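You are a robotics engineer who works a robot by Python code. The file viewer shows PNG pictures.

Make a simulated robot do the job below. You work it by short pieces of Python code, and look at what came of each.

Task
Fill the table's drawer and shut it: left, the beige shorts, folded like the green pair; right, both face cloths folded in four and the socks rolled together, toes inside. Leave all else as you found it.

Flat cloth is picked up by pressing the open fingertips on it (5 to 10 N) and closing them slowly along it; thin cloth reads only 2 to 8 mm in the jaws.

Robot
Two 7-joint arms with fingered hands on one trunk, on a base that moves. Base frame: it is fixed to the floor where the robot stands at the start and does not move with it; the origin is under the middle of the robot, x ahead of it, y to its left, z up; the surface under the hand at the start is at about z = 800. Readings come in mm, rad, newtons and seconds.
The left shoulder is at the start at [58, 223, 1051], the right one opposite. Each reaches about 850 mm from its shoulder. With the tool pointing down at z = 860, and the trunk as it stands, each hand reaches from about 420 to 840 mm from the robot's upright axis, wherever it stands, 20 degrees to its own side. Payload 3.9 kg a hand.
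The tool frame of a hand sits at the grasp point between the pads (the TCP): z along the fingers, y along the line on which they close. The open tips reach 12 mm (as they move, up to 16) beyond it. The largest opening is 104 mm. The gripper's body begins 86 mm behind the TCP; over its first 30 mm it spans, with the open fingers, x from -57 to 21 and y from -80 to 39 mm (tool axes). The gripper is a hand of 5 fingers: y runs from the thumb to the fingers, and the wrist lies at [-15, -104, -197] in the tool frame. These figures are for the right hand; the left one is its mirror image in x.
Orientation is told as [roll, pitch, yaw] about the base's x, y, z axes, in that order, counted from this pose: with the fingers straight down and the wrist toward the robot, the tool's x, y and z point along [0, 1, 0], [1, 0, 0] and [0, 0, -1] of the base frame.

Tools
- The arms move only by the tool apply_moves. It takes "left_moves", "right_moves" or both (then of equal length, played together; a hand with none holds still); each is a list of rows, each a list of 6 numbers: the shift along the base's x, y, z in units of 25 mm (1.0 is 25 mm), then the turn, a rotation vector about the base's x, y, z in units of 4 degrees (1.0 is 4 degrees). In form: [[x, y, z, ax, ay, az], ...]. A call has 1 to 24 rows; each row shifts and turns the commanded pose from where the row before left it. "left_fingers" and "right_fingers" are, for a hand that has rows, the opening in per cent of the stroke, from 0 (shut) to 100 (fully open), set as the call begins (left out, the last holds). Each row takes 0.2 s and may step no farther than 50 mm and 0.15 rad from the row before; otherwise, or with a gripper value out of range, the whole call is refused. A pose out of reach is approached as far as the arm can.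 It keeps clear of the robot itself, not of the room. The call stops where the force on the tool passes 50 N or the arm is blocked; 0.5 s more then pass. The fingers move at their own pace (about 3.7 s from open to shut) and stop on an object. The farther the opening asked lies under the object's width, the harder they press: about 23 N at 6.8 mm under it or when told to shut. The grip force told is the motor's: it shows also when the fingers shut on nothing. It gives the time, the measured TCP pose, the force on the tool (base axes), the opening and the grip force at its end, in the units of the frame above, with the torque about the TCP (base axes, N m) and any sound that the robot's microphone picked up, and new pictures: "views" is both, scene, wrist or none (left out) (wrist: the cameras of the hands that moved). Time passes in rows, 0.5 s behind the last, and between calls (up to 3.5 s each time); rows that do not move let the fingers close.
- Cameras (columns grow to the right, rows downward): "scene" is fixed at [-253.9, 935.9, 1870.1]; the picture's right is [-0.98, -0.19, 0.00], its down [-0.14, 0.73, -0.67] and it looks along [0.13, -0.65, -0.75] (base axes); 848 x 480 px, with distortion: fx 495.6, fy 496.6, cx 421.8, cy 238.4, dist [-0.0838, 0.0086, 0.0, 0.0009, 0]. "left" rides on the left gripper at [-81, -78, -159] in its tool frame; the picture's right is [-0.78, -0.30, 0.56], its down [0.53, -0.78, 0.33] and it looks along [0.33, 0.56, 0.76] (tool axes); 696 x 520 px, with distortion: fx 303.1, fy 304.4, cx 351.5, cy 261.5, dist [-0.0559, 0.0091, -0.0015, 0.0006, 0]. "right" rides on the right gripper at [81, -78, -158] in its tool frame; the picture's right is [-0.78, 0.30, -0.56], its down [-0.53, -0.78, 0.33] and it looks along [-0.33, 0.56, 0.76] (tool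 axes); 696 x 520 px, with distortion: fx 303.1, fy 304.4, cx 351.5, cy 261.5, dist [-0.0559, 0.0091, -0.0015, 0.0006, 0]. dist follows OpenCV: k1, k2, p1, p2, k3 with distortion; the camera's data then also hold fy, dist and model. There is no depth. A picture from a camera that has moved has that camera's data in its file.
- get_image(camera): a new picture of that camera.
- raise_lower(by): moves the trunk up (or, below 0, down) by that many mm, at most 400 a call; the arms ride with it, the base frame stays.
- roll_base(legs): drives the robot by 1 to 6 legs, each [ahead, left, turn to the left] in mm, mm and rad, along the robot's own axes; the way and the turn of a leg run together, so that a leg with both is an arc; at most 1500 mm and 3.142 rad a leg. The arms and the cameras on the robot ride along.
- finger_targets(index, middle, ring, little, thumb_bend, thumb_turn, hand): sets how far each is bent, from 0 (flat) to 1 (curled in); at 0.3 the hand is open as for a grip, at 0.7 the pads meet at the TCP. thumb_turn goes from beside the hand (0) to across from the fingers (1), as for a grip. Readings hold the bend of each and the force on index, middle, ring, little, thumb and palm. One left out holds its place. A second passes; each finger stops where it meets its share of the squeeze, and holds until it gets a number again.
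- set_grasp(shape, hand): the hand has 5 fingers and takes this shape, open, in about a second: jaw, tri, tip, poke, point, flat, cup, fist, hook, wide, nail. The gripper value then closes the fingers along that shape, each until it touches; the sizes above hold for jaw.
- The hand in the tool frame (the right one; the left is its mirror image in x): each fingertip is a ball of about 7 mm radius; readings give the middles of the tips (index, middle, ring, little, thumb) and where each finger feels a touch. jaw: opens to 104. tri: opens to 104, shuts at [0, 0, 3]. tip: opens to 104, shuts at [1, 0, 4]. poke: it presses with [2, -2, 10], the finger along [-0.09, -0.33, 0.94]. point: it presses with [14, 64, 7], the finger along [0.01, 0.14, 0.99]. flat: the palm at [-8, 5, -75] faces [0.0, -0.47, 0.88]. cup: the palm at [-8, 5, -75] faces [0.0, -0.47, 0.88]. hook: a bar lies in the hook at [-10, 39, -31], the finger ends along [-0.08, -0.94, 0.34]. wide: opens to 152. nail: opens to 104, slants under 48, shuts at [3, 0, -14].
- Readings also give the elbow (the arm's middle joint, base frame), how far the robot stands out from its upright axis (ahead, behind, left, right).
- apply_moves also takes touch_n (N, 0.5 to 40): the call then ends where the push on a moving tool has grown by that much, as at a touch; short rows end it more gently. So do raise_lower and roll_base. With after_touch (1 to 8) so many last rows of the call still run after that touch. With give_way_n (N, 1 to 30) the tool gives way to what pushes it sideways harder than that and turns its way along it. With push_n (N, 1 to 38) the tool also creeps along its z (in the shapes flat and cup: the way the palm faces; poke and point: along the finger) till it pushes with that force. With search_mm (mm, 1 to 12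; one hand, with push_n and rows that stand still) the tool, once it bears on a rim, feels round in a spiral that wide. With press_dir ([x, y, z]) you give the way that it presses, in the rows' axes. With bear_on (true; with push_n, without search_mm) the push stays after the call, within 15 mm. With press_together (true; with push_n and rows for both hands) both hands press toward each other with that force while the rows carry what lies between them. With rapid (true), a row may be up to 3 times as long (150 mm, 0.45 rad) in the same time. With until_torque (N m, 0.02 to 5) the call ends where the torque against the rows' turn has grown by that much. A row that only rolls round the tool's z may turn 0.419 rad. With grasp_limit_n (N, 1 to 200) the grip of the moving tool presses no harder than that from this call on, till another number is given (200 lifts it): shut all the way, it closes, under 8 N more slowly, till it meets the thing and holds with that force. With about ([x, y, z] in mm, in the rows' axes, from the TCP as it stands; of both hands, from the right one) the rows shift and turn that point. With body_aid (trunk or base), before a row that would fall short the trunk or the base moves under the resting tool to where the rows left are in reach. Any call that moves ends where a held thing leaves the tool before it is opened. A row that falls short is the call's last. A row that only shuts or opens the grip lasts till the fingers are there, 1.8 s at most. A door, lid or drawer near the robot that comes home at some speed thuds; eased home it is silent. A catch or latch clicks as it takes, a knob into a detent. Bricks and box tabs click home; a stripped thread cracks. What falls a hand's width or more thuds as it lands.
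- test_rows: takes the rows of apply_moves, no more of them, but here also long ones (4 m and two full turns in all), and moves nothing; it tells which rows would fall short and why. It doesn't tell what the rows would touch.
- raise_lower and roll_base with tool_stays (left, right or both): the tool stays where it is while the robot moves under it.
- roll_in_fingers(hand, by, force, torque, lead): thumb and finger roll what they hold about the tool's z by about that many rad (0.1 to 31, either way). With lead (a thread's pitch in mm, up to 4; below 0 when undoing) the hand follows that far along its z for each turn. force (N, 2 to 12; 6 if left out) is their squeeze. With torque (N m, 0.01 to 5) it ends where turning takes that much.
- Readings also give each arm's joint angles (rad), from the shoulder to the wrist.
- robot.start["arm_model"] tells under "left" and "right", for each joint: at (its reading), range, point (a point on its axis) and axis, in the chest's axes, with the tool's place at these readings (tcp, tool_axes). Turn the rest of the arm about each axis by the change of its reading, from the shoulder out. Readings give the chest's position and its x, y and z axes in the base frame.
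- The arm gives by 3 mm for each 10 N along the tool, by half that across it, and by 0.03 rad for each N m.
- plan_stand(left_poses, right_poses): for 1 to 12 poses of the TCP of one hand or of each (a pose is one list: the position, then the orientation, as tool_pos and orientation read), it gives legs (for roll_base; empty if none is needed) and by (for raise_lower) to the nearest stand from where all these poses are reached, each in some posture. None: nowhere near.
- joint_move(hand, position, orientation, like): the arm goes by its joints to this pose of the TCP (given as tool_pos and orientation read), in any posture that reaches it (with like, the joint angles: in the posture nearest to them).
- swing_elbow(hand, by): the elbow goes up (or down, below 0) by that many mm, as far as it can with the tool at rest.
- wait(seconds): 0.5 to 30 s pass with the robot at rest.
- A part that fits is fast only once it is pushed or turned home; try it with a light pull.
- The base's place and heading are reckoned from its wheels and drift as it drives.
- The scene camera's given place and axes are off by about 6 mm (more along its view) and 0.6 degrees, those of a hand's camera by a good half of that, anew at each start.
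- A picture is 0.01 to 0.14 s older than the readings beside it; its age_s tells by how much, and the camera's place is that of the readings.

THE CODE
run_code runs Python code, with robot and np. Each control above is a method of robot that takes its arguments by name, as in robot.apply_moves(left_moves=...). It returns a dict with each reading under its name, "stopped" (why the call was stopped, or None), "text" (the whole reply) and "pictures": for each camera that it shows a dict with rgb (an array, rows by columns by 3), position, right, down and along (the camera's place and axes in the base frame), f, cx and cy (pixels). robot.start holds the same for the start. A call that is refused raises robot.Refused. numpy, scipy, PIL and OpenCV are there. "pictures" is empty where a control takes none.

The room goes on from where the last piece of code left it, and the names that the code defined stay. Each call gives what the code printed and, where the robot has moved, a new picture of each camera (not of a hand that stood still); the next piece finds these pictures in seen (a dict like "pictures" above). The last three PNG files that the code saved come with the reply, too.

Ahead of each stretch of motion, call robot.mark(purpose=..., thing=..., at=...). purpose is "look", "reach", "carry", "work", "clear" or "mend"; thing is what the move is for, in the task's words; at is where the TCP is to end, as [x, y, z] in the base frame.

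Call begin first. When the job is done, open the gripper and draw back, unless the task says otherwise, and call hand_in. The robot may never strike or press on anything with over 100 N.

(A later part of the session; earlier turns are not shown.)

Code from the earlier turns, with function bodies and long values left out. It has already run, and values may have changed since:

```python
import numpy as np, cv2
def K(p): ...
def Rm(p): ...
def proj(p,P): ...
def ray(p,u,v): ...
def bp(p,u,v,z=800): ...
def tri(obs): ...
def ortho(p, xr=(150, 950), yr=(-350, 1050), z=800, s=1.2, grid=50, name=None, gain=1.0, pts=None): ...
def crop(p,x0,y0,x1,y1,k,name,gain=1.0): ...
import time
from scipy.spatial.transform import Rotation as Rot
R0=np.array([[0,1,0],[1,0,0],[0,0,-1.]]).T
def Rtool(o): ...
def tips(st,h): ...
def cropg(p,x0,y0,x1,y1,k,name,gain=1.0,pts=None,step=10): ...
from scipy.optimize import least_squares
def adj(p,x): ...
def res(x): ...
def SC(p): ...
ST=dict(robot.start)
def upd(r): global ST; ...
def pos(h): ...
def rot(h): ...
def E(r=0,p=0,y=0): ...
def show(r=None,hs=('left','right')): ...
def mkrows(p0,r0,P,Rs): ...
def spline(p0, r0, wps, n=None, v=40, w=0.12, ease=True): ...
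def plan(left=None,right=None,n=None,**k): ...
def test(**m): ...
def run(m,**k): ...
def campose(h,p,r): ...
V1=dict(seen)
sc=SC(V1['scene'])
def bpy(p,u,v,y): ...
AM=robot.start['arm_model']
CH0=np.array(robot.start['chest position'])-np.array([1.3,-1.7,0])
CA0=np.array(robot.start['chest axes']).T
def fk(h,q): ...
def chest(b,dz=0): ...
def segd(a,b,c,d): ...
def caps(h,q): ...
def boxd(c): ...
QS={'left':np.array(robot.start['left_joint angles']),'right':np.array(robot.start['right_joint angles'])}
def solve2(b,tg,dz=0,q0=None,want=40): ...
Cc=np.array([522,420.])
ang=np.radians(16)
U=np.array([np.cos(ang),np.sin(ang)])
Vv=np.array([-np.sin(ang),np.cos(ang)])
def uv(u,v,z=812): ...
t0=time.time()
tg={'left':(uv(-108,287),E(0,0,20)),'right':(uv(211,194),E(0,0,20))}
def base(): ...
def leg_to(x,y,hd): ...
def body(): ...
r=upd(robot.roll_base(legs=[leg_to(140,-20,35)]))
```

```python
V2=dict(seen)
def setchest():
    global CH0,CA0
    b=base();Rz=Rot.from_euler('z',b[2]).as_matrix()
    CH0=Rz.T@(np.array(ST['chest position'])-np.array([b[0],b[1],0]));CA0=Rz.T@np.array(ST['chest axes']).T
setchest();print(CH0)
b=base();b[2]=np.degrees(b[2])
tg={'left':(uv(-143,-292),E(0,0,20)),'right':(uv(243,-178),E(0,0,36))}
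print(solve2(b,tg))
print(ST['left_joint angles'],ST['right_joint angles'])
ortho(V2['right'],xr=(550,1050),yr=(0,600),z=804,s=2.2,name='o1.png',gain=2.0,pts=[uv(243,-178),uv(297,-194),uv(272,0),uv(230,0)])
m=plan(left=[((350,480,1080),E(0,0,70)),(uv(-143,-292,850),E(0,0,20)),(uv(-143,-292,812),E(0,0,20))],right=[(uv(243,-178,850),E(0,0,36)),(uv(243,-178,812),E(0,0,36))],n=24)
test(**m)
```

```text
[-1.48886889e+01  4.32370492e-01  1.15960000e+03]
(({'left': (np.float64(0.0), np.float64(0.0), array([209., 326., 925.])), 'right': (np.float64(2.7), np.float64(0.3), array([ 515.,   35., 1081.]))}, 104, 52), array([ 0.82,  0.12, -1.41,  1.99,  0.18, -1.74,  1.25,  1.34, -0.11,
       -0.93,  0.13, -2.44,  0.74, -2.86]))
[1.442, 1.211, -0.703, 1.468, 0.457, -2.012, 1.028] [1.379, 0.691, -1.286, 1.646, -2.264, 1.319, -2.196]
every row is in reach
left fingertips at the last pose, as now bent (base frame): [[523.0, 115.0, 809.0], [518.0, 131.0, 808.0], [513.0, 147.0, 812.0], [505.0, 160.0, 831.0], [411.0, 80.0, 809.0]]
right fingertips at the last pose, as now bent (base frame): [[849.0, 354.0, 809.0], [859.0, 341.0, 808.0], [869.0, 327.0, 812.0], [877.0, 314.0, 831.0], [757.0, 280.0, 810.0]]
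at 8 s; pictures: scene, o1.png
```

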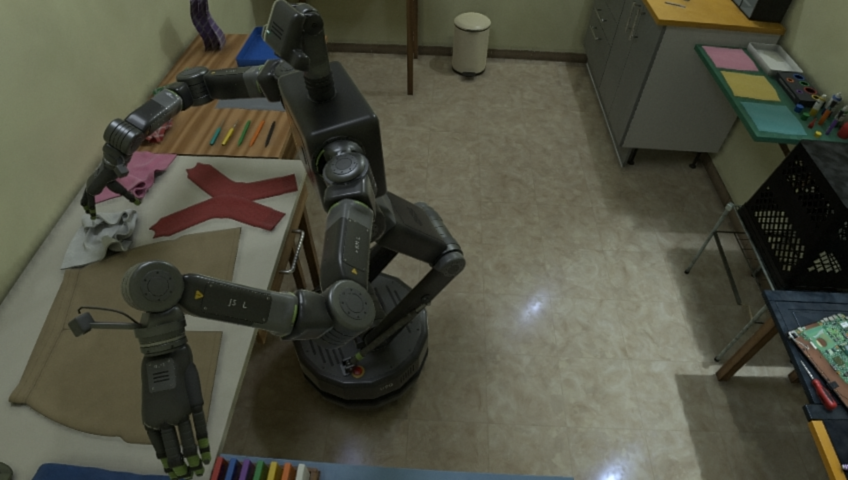

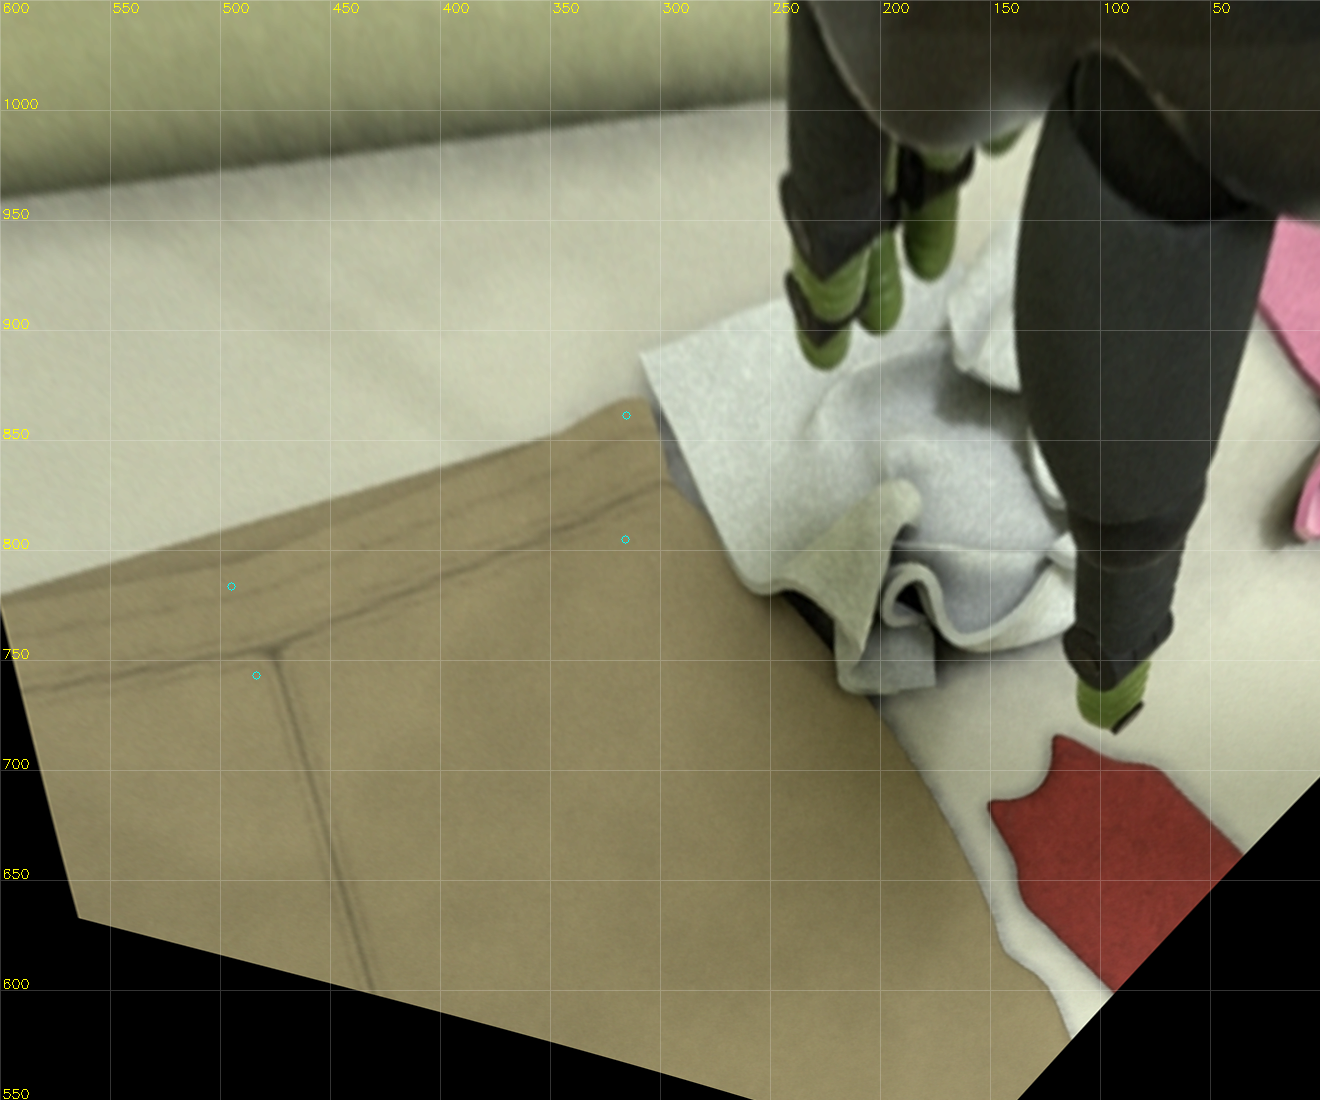

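```python
robot.mark(purpose="reach",thing="the beige shorts",at=[468,102,816])
m=plan(left=[((350,480,1080),E(0,0,70)),(uv(-138,-285,900),E(0,0,23)),(uv(-138,-291,842),E(0,0,22))],right=[((790,300,905),E(0,0,38)),((803,320,842),E(0,0,38))],v=44,w=.135)
print(len(m['left_moves']))
r=run(m,left_fingers=70,right_fingers=70,views='both');show(r);body()
print(tips(ST,'left').round(),tips(ST,'right').round())
P=r['pictures']
ortho(P['left'],xr=(350,750),yr=(-100,350),z=806,s=2.2,name='o1.png',gain=2.0,pts=tips(ST,'left'))
ortho(P['right'],xr=(600,1000),yr=(150,600),z=806,s=2.2,name='o2.png',gain=2.0,pts=tips(ST,'right'))
```

```text
24
left pos [471.0, 102.8, 841.1] ori [ 0.1  0.1 22.1] F [-0.2, -0.3, 0.1] w 74.6 g 0.1 ff [0.0, 0.0, 0.0, 0.0, 0.0, 0.1] elb [303.0, 361.0, 1121.0]
right pos [805.8, 319.8, 840.6] ori [ 0.  -0.1 37.9] F [-0.2, -0.3, 0.0] w 72.0 g 0.0 ff [0.0, 0.0, 0.0, 0.0, 0.0, 0.0] elb [538.0, 13.0, 1086.0]
base [138.7, -16.5, 0.604] chest [129.2, -25.0, 1159.0] [[0.8194, 0.5706, -0.0536], [-0.5714, 0.8206, 0.0004], [0.0443, 0.0303, 0.9986]] travel [-274.0, 117.0] out [810.0, 380.0, 290.0, 280.0]
[[513. 113. 837.]
 [506. 129. 837.]
 [501. 144. 841.]
 [496. 160. 854.]
 [430.  86. 838.]] [[836. 351. 836.]
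 [846. 338. 837.]
 [857. 325. 840.]
 [867. 314. 854.]
 [771. 294. 838.]]
at 14 s; pictures: scene, right, left, o1.png, o2.png
```

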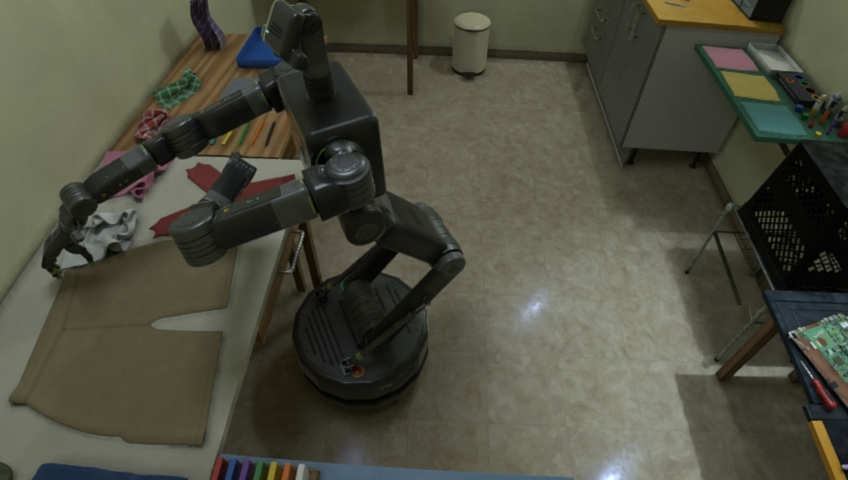

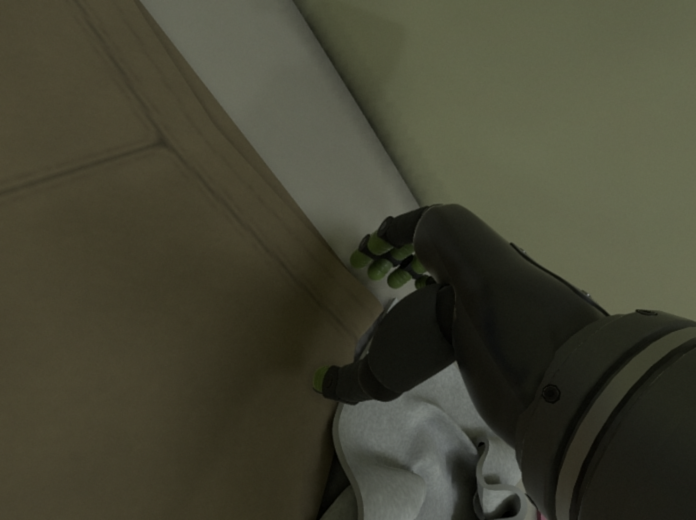

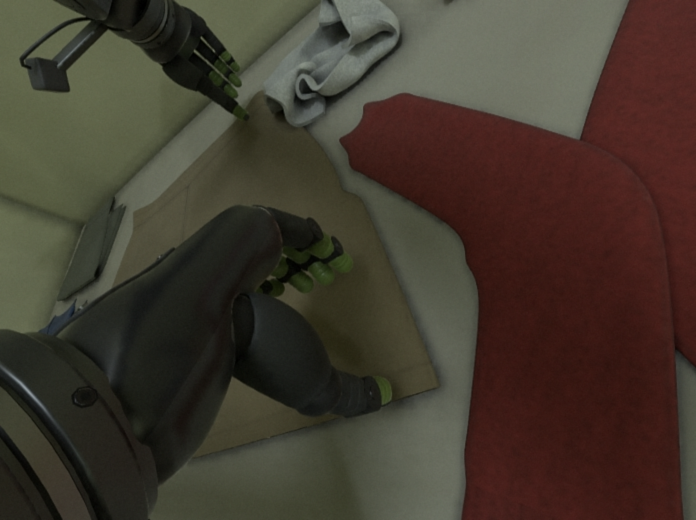

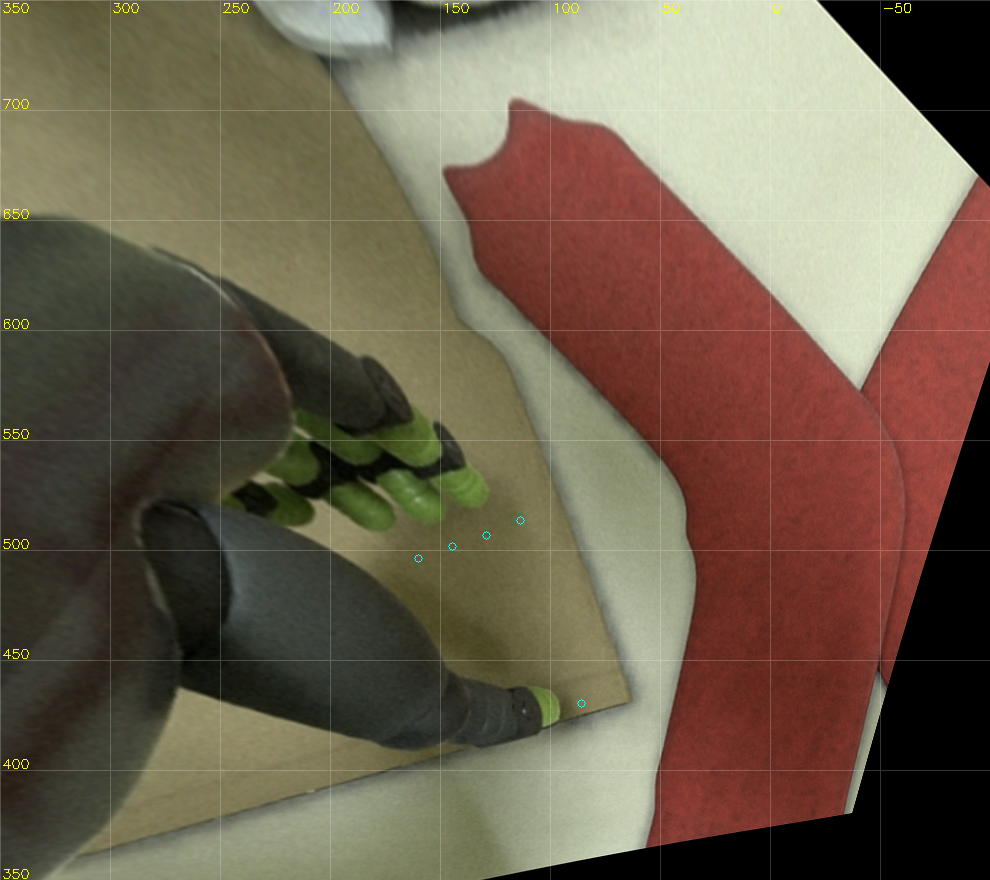

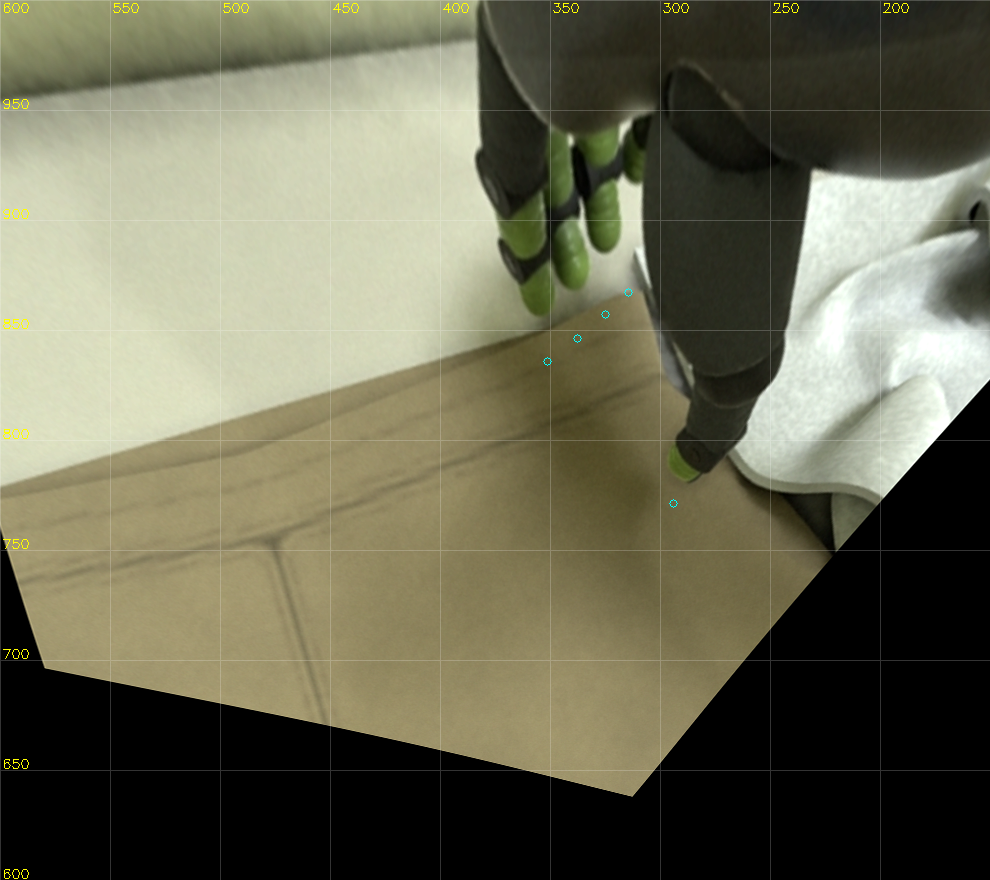

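```python
Z=[[0.]*6]
m=plan(left=[((481,101,823),E(0,0,22))],right=[((802,317,823),E(0,0,38))],n=3)
r=run(m,touch_n=5);show(r)
r=upd(robot.apply_moves(left_moves=Z*5,right_moves=Z*5,push_n=7));show(r)
print(r['text'])
```

```text
left pos [480.3, 101.4, 823.4] ori [ 0.1  0.1 22.1] F [0.0, 0.1, 0.0] w 74.6 g 0.0 ff [0.0, 0.1, 0.0, 0.0, 0.0, 0.2] elb [305.0, 356.1, 1109.0]
right pos [801.5, 317.6, 822.7] ori [ 0.  -0.1 37.9] F [-0.3, 0.0, 0.1] w 72.0 g 0.0 ff [0.1, 0.0, 0.0, 0.0, 0.0, 0.1] elb [538.0, 9.0, 1076.0]
left pos [480.4, 100.9, 813.0] ori [ 0.1 -0.2 22.1] F [0.3, 1.0, 7.5] w 73.6 g 0.0 ff [0.0, 0.0, 0.0, 0.0, 0.0, 0.0] elb [304.0, 355.0, 1101.0]
right pos [801.8, 318.0, 813.2] ori [-0.1 -0.5 38. ] F [-0.5, -0.8, 6.0] w 69.9 g 0.1 ff [0.1, 0.1, 0.1, 0.0, 0.0, 0.0] elb [527.0, 22.0, 1075.0]
time: 16.8
left_tool_pos: [480.4, 100.9, 813.0]
left_orientation: [0.002, -0.004, 0.386]
left_wrist_force: [0.3, 1.0, 7.5]
left_mean force: [0.39, 0.44, 2.61]
left_torque: [0.03, -0.01, 0.02]
left_width: 73.6
left_grasp_force: 0.0
left_shape: jaw
left_bend: [0.42, 0.42, 0.42, 0.42, 0.42, 0.99]
left_finger forces: [0.0, 0.0, 0.0, 0.0, 0.0, 0.0]
left_fingertips: [[-7.5, 42.7, 4.1], [10.7, 42.6, 4.1], [27.1, 43.9, -0.4], [43.2, 44.8, -12.9], [-0.5, -44.0, 3.0]]
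left_joint angles: [1.471, 0.021, -1.941, 1.941, 0.646, -1.461, 1.897]
left_elbow: [304.0, 355.0, 1101.0]
right_tool_pos: [801.8, 318.0, 813.2]
right_orientation: [-0.002, -0.009, 0.663]
right_wrist_force: [-0.5, -0.8, 6.0]
right_mean force: [-0.07, -0.26, 2.49]
right_torque: [0.01, -0.16, -0.04]
right_width: 69.9
right_grasp_force: 0.1
right_shape: jaw
right_bend: [0.42, 0.43, 0.42, 0.42, 0.43, 0.99]
right_finger forces: [0.1, 0.1, 0.1, 0.0, 0.0, 0.0]
right_fingertips: [[6.0, 42.2, 2.4], [-10.6, 43.2, 3.2], [-27.5, 43.5, 0.2], [-41.9, 45.0, -12.9], [-0.3, -45.0, 2.4]]
right_joint angles: [1.349, -0.044, -1.285, 0.25, -2.138, 0.747, -2.8]
right_elbow: [527.0, 22.0, 1075.0]
left joints allow a turn about the tool's z of: [1.396, -1.047]
right joints allow a turn about the tool's z of: [0.175, 0.0]
trunk travel left (down, up): [-274.0, 117.0]
robot x, y, heading: [138.7, -16.5, 0.603]
stands out: [810.0, 380.0, 280.0, 280.0]
chest position: [127.5, -25.7, 1159.1]
chest axes: [[0.8195, 0.5707, -0.052], [-0.5714, 0.8207, 0.0001], [0.0427, 0.0296, 0.9986]]
at 17 s; pictures: scene, right, left
```

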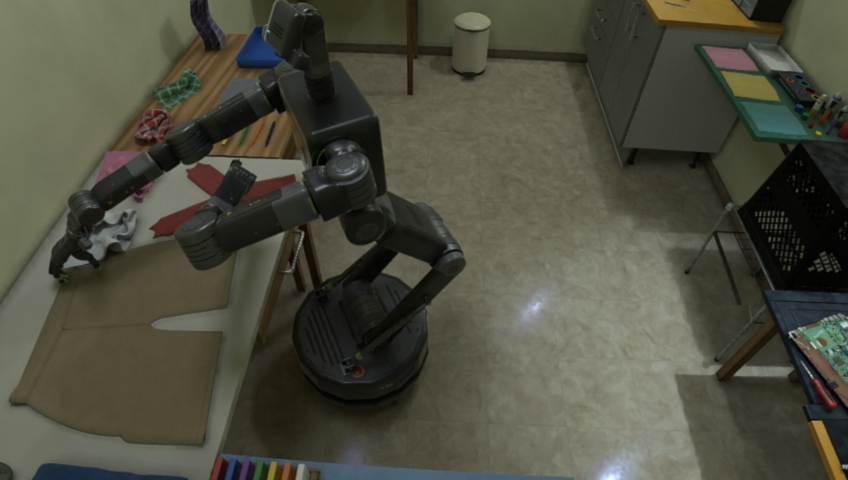

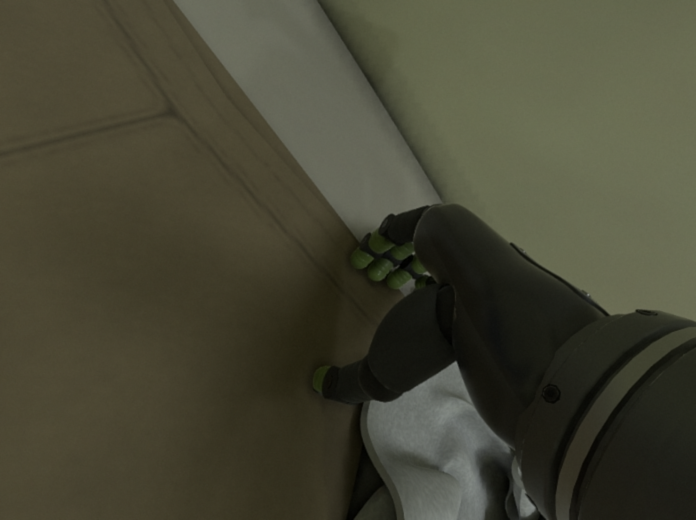

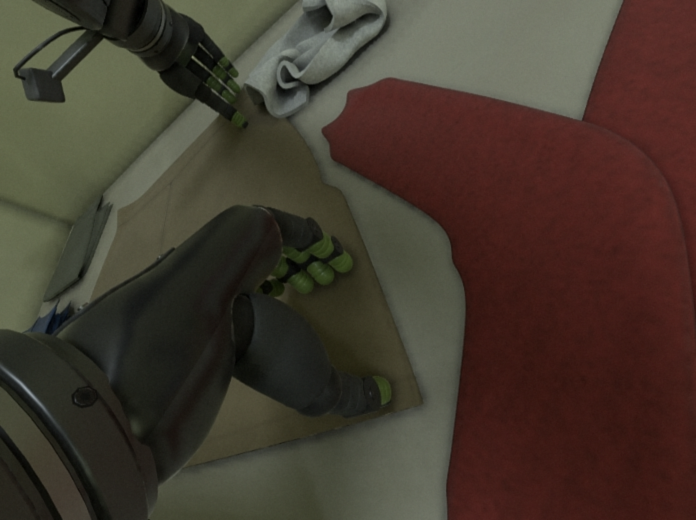

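```python
def dirv(a,d=1.): return np.array([np.cos(np.radians(a)),np.sin(np.radians(a)),0])*d
def row(d,w=(0,0,0)): return [float(x)/25 for x in d]+[float(x)/4 for x in w]
robot.mark(purpose="work",thing="the beige shorts",at=[505,111,813])
L=Z+[row(dirv(22,2.3))]*12+Z*4; Rr=Z+[row(dirv(38,-2.3))]*12+Z*4
r=upd(robot.apply_moves(left_moves=L,right_moves=Rr,left_fingers=0,right_fingers=0,push_n=7,views='wrist'));show(r)
print(ST['left_fingertips'],ST['right_fingertips'],ST['time'])
P=r['pictures']
crop(P['left'],200,150,520,470,3,'c0.png',2.2);crop(P['right'],180,150,500,470,3,'c1.png',2.2)
```

```text
left pos [506.3, 112.7, 814.5] ori [ 0.  -0.3 22.1] F [-0.4, 1.3, 7.2] w 0.0 g 23.0 ff [0.0, 0.0, 0.1, 0.0, 0.0, 0.1] elb [302.0, 358.0, 1104.0]
right pos [778.6, 302.1, 814.4] ori [ 0.1 -0.4 38. ] F [-1.0, 0.8, 7.0] w 0.0 g 23.2 ff [0.1, 0.1, 0.0, 0.1, 0.1, 0.0] elb [564.0, -40.0, 1059.0]
[[-7.8, 4.3, 6.1], [10.9, 6.6, 4.7], [28.0, -0.1, 0.3], [42.8, 2.4, -12.0], [0.0, -11.7, 3.9]] [[3.7, 4.4, 4.2], [-9.7, 5.4, 3.4], [-26.3, -0.5, -0.7], [-42.0, 2.3, -12.6], [-0.2, -12.1, 4.6]] 20.7
at 21 s; pictures: scene, right, left, c0.png, c1.png
```

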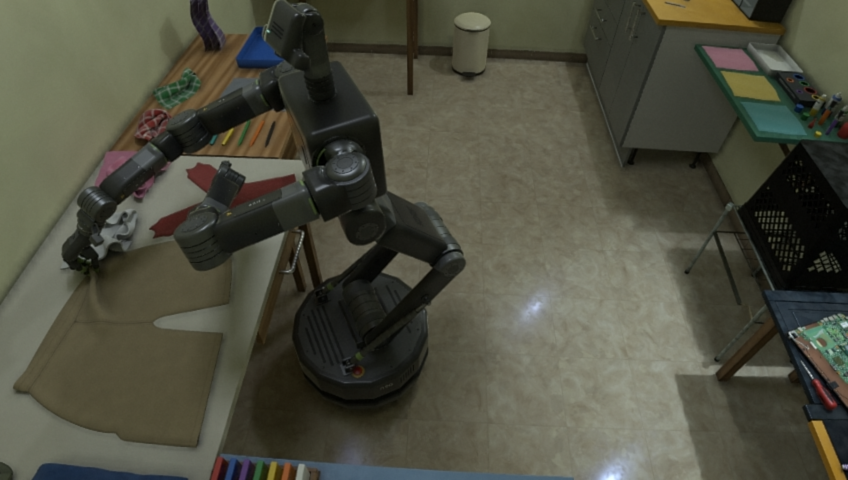

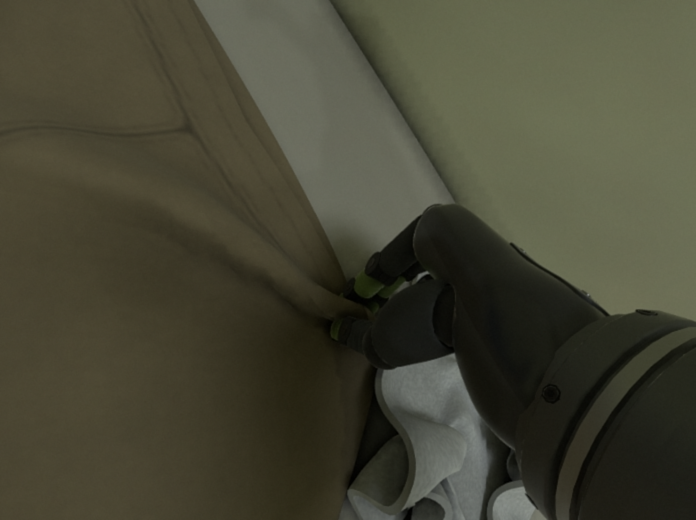

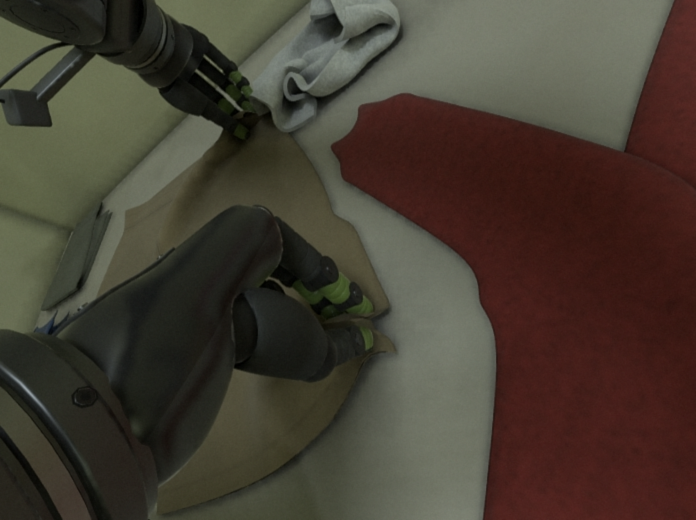

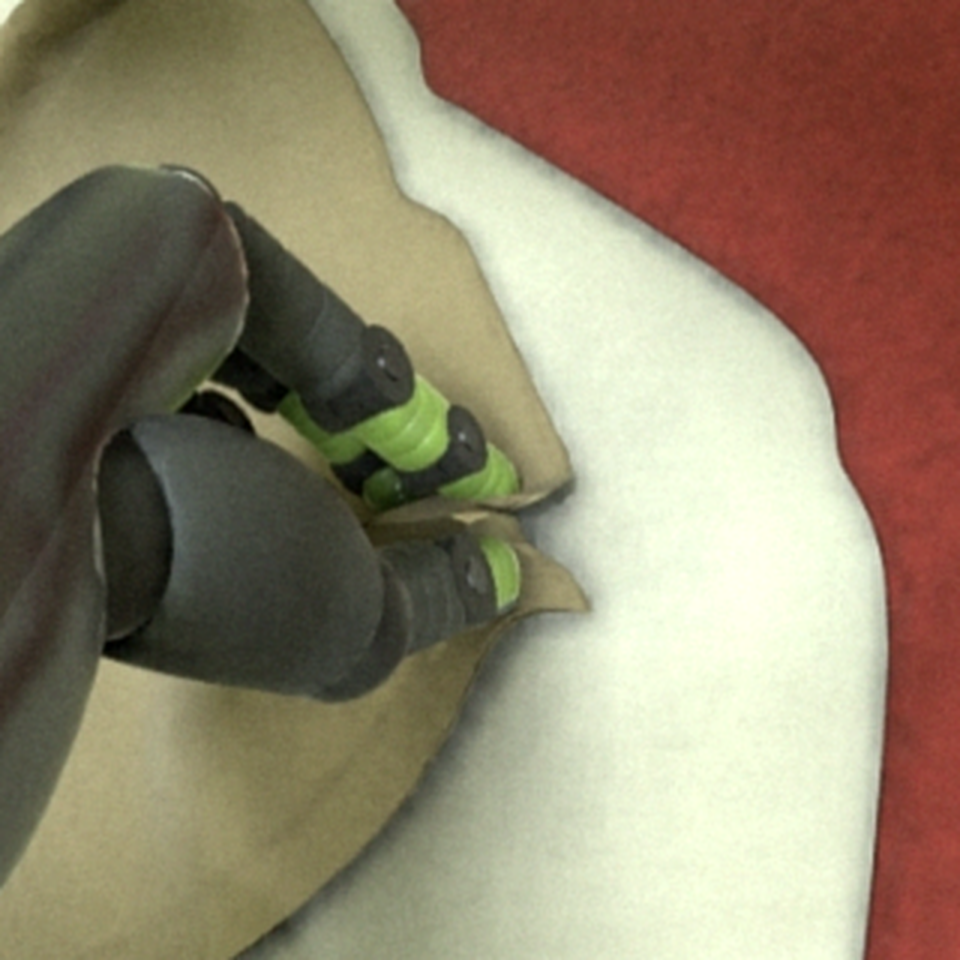

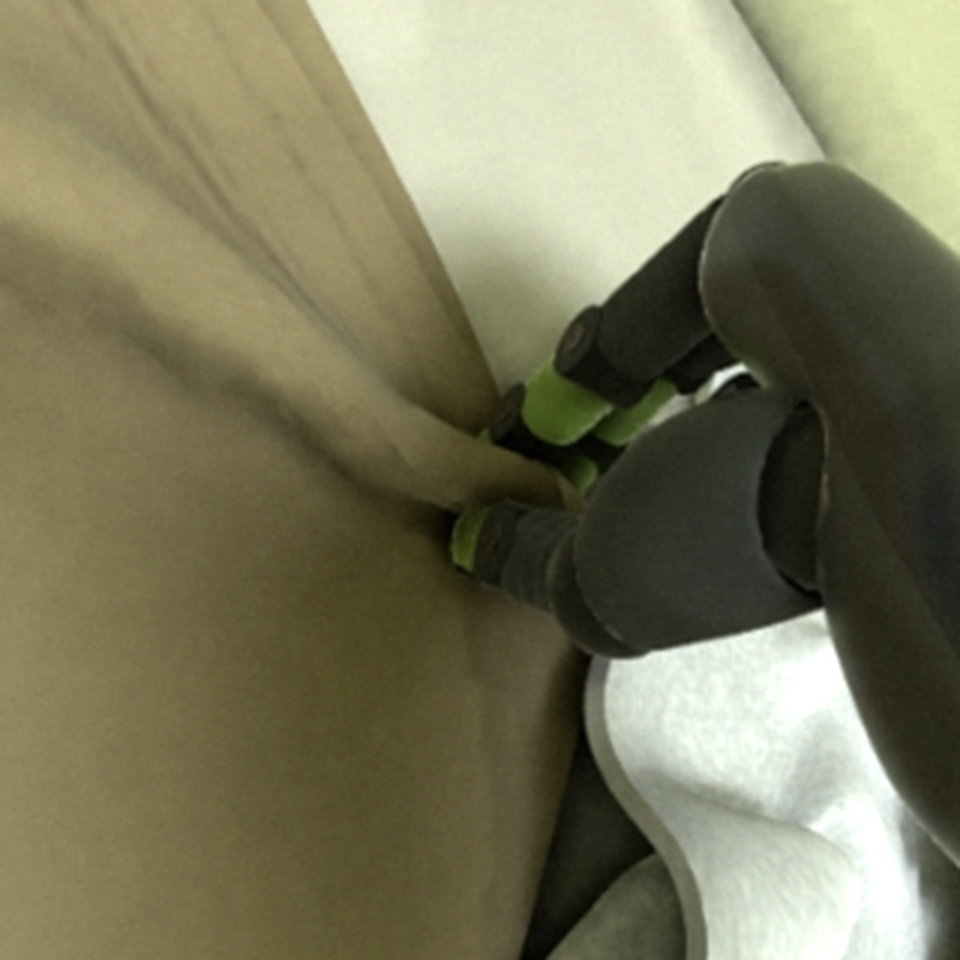

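```python
def touv(p): d=np.array(p[:2])-Cc; return np.round([d@U,d@Vv],0)
print(touv(pos('left')),touv(pos('right')))
robot.mark(purpose="work",thing="the beige shorts",at=list(map(float,uv(-100,-120,965))))
m=plan(left=[(uv(-100,-272,845),E(0,0,22)),(uv(-100,-215,915),E(0,0,22)),(uv(-100,-120,965),E(0,0,22))],
       right=[(uv(214,-175,840),E(0,0,36)),(uv(214,-150,885),E(0,0,33)),(uv(214,-105,925),E(0,0,30))],n=12)
test(**m)
r=run(m,views='both');show(r)
ortho(SC(r['pictures']['scene']),xr=(150,1000),yr=(-100,850),s=1.4,name='o0.png',gain=1.4,z=802)
```

```text
[-100. -291.] [ 214. -184.]
every row is in reach
left fingertips at the last pose, as now bent (base frame): [[465.0, 272.0, 956.0], [460.0, 289.0, 956.0], [448.0, 302.0, 960.0], [444.0, 317.0, 973.0], [448.0, 272.0, 957.0]]
right fingertips at the last pose, as now bent (base frame): [[757.0, 382.0, 918.0], [765.0, 370.0, 918.0], [770.0, 352.0, 922.0], [779.0, 341.0, 934.0], [746.0, 370.0, 918.0]]
left pos [457.9, 277.3, 960.8] ori [ 0.   0.1 21.8] F [0.4, 0.0, -0.5] w 0.0 g 23.0 ff [0.0, 0.0, 0.0, 0.0, 0.1, 0.0] elb [160.0, 479.0, 1203.0]
right pos [756.6, 377.3, 920.7] ori [-0.3  0.4 30.3] F [-0.3, 0.2, -0.4] w 0.0 g 23.6 ff [0.0, 0.1, 0.0, 0.0, 0.0, 0.1] elb [497.0, 65.0, 1136.0]
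at 24 s; pictures: scene, right, left, o0.png
```

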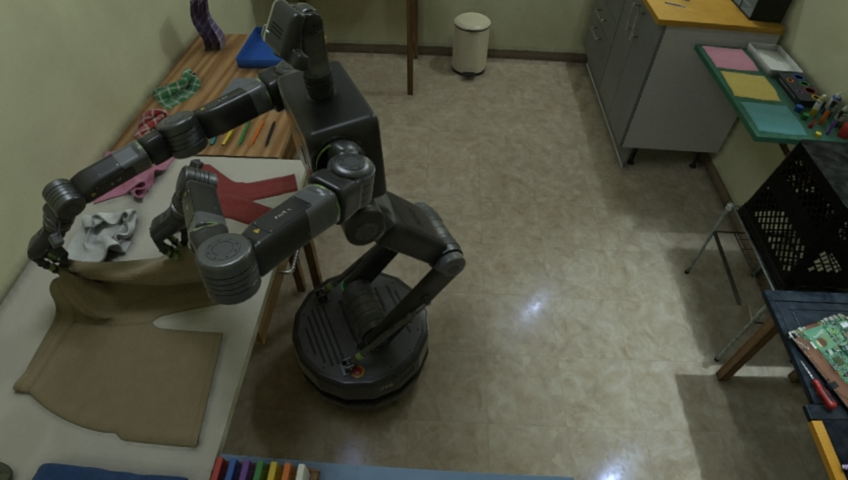

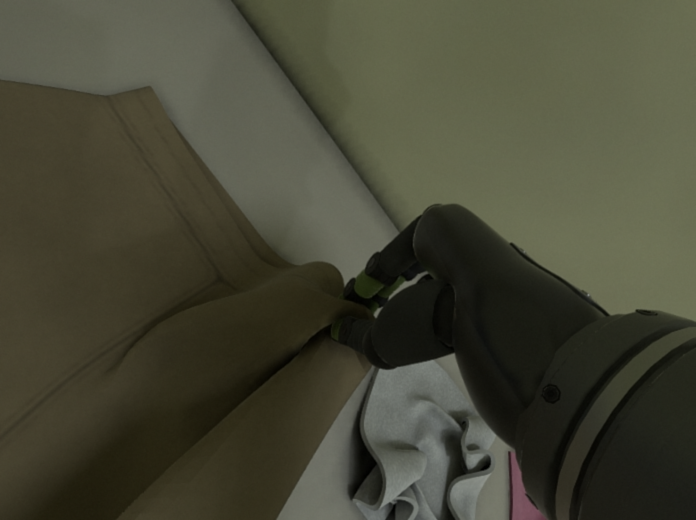

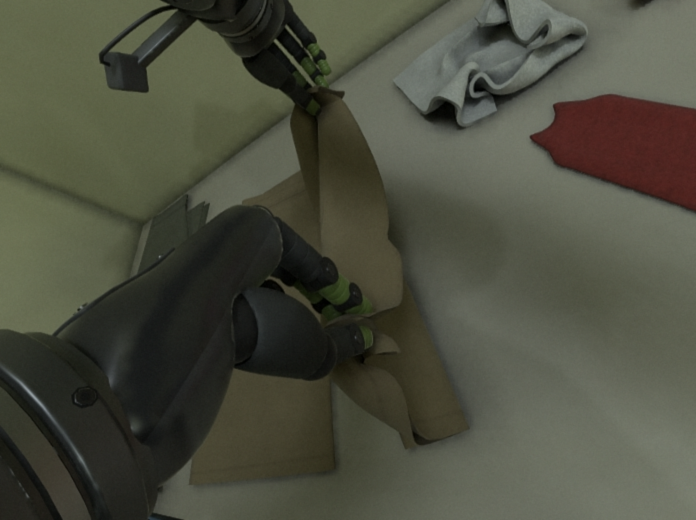

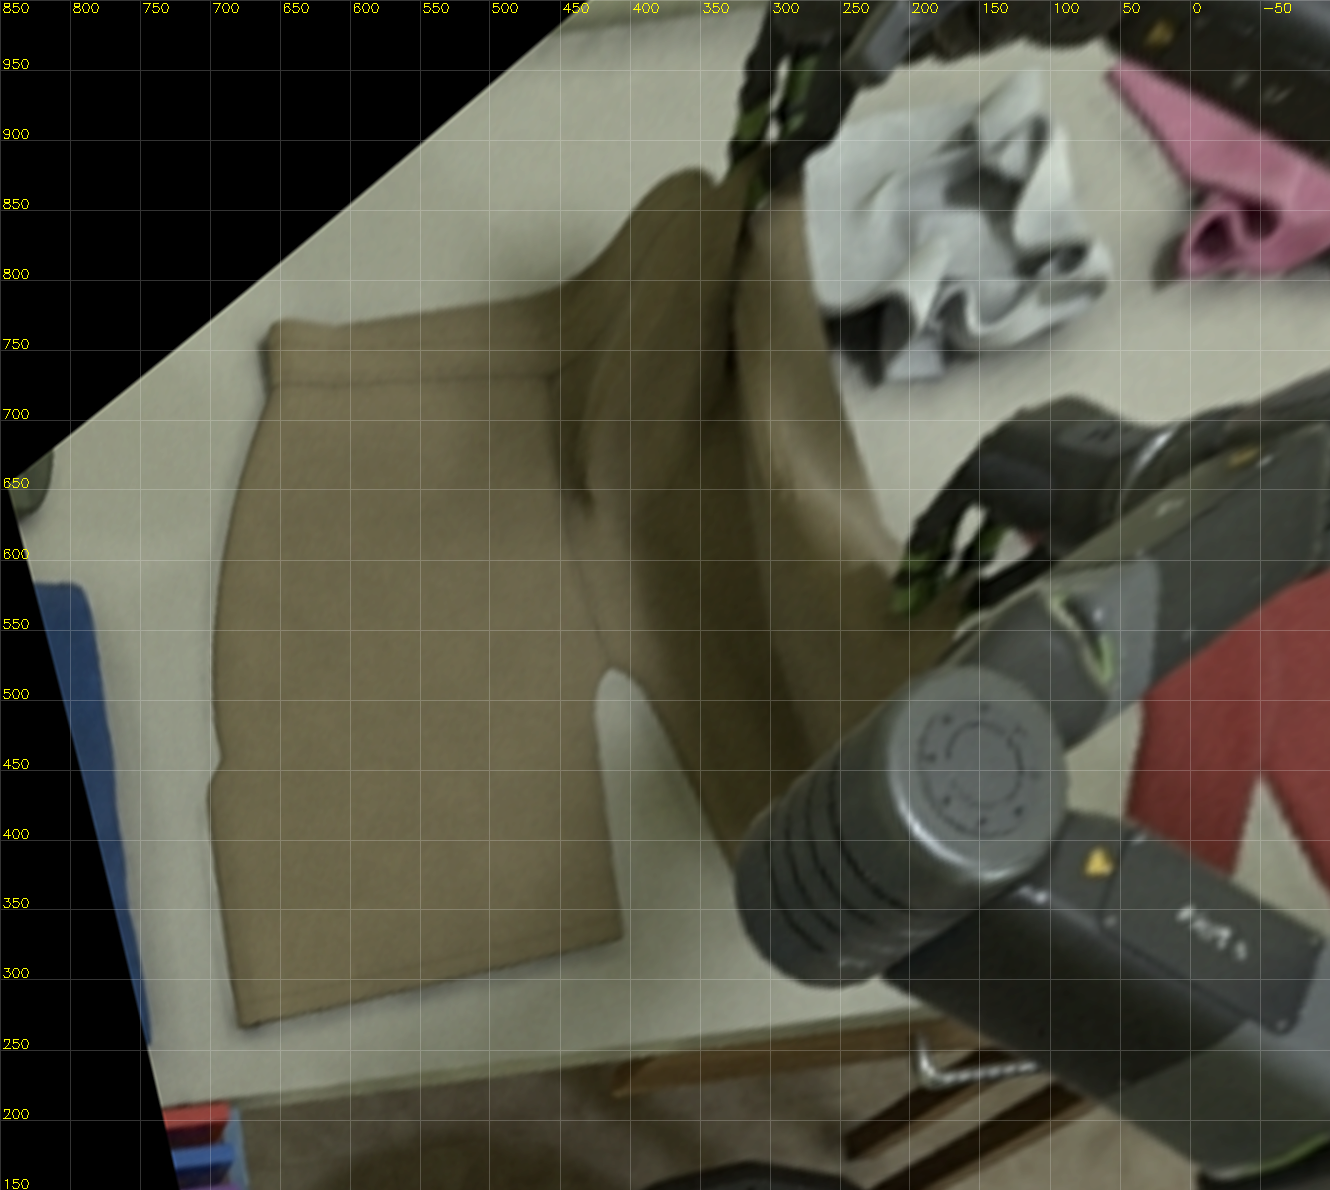

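```python
Cc=np.array([523,412.]);ang=np.radians(11.7);U=np.array([np.cos(ang),np.sin(ang)]);Vv=np.array([-np.sin(ang),np.cos(ang)])
print(touv(pos('left')),touv(pos('right')))
def RU(roll,yaw): return Rot.from_rotvec(np.r_[U,0]*np.radians(roll))*E(0,0,yaw)
tg={'left':(uv(-100,280,850),RU(-35,15)),'right':(uv(214,178,850),RU(-35,20))}
for b in [(130,330,40),(130,330,32),(120,300,40)]: print(b,solve2(b,tg))
robot.mark(purpose="work",thing="the beige shorts",at=[415,460,960])
r=upd(robot.roll_base(legs=[leg_to(100,165,34.6)]));show(r);body()
print(touv(pos('left')),touv(pos('right')))
```

```text
[ -91. -119.] [222. -81.]
(130, 330, 40) (({'left': (np.float64(0.0), np.float64(0.0), array([-51., 744., 929.])), 'right': (np.float64(0.0), np.float64(0.0), array([ 510.,  404., 1071.]))}, 215, 158), array([ 0.41,  0.73, -0.51,  2.  ,  1.2 , -1.12,  0.43,  1.34, -0.04,
       -1.42,  0.66, -2.64,  1.63, -2.27]))
(130, 330, 32) (({'left': (np.float64(0.0), np.float64(0.0), array([-58., 775., 958.])), 'right': (np.float64(5.0), np.float64(0.7), array([ 441.,  425., 1090.]))}, 183, 154), array([ 0.23,  0.91, -0.39,  2.1 ,  1.22, -0.99,  0.51,  1.39, -0.37,
       -1.57,  0.22, -2.5 ,  1.4 , -2.38]))
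(120, 300, 40) (({'left': (np.float64(0.0), np.float64(0.0), array([-54., 731., 946.])), 'right': (np.float64(5.5), np.float64(0.8), array([ 435.,  427., 1092.]))}, 192, 154), array([ 0.5 ,  0.76, -0.57,  1.89,  1.29, -1.07,  0.36,  1.4 , -0.3 ,
       -1.51,  0.13, -2.52,  1.38, -2.39]))
left pos [414.3, 462.5, 960.6] ori [-0.1  0.1 21.9] F [0.2, 0.0, -0.6] w 0.0 g 22.6 ff [0.0, 0.0, 0.0, 0.0, 0.0, 0.0] elb [116.0, 663.0, 1203.0]
right pos [713.0, 563.0, 919.9] ori [-0.4  0.4 30.4] F [-0.7, 0.2, -1.0] w 0.0 g 22.8 ff [0.0, 0.0, 0.1, 0.0, 0.0, 0.1] elb [454.0, 249.0, 1135.0]
base [94.2, 168.3, 0.612] chest [85.0, 161.4, 1160.1] [[0.8191, 0.5712, -0.0531], [-0.5721, 0.8202, -0.0019], [0.0424, 0.0319, 0.9986]] travel [-275.0, 116.0] out [780.0, 380.0, 460.0, 290.0]
[-96.  71.] [217. 109.]
at 27 s; pictures: scene, right, left
```

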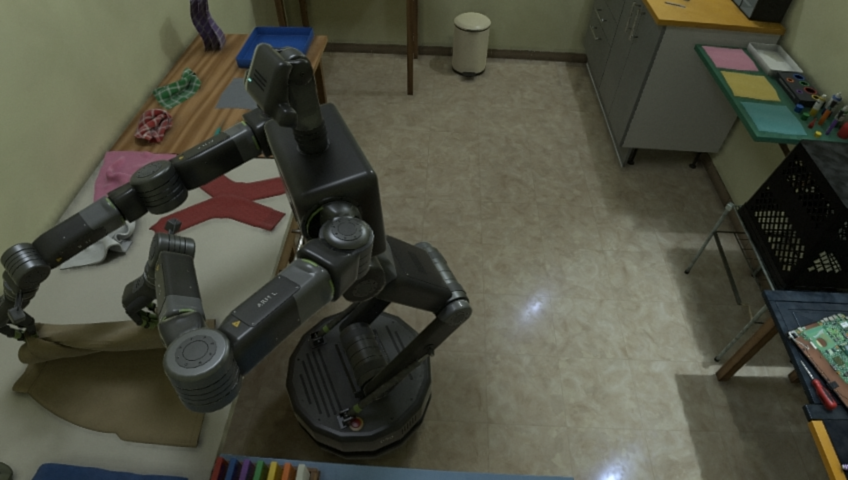

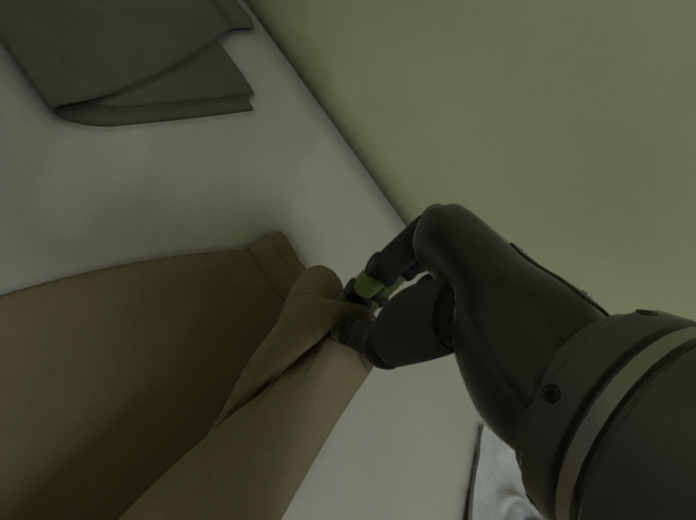

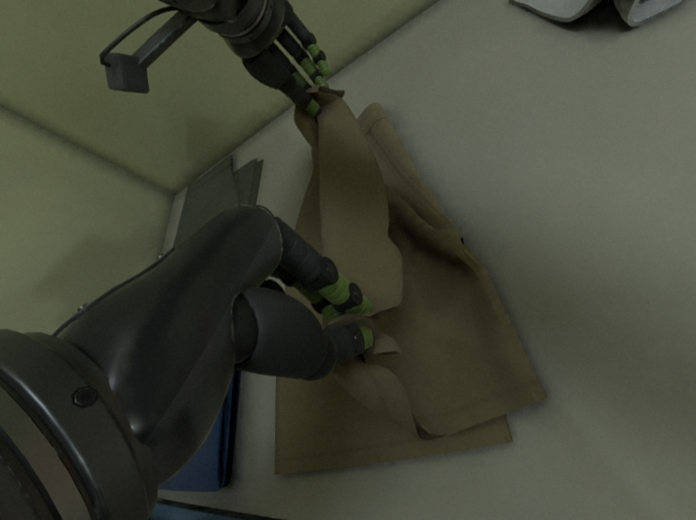

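```python
V3=dict(seen)
ortho(V3['left'],xr=(200,900),yr=(250,800),z=805,s=1.8,name='o1.png',gain=2.0)
ortho(V3['right'],xr=(400,950),yr=(450,1050),z=805,s=1.8,name='o2.png',gain=2.0)
crop(V3['left'],250,60,570,480,3,'c0.png',2.4)
```

```text
at 27 s; pictures: o1.png, o2.png, c0.png
```

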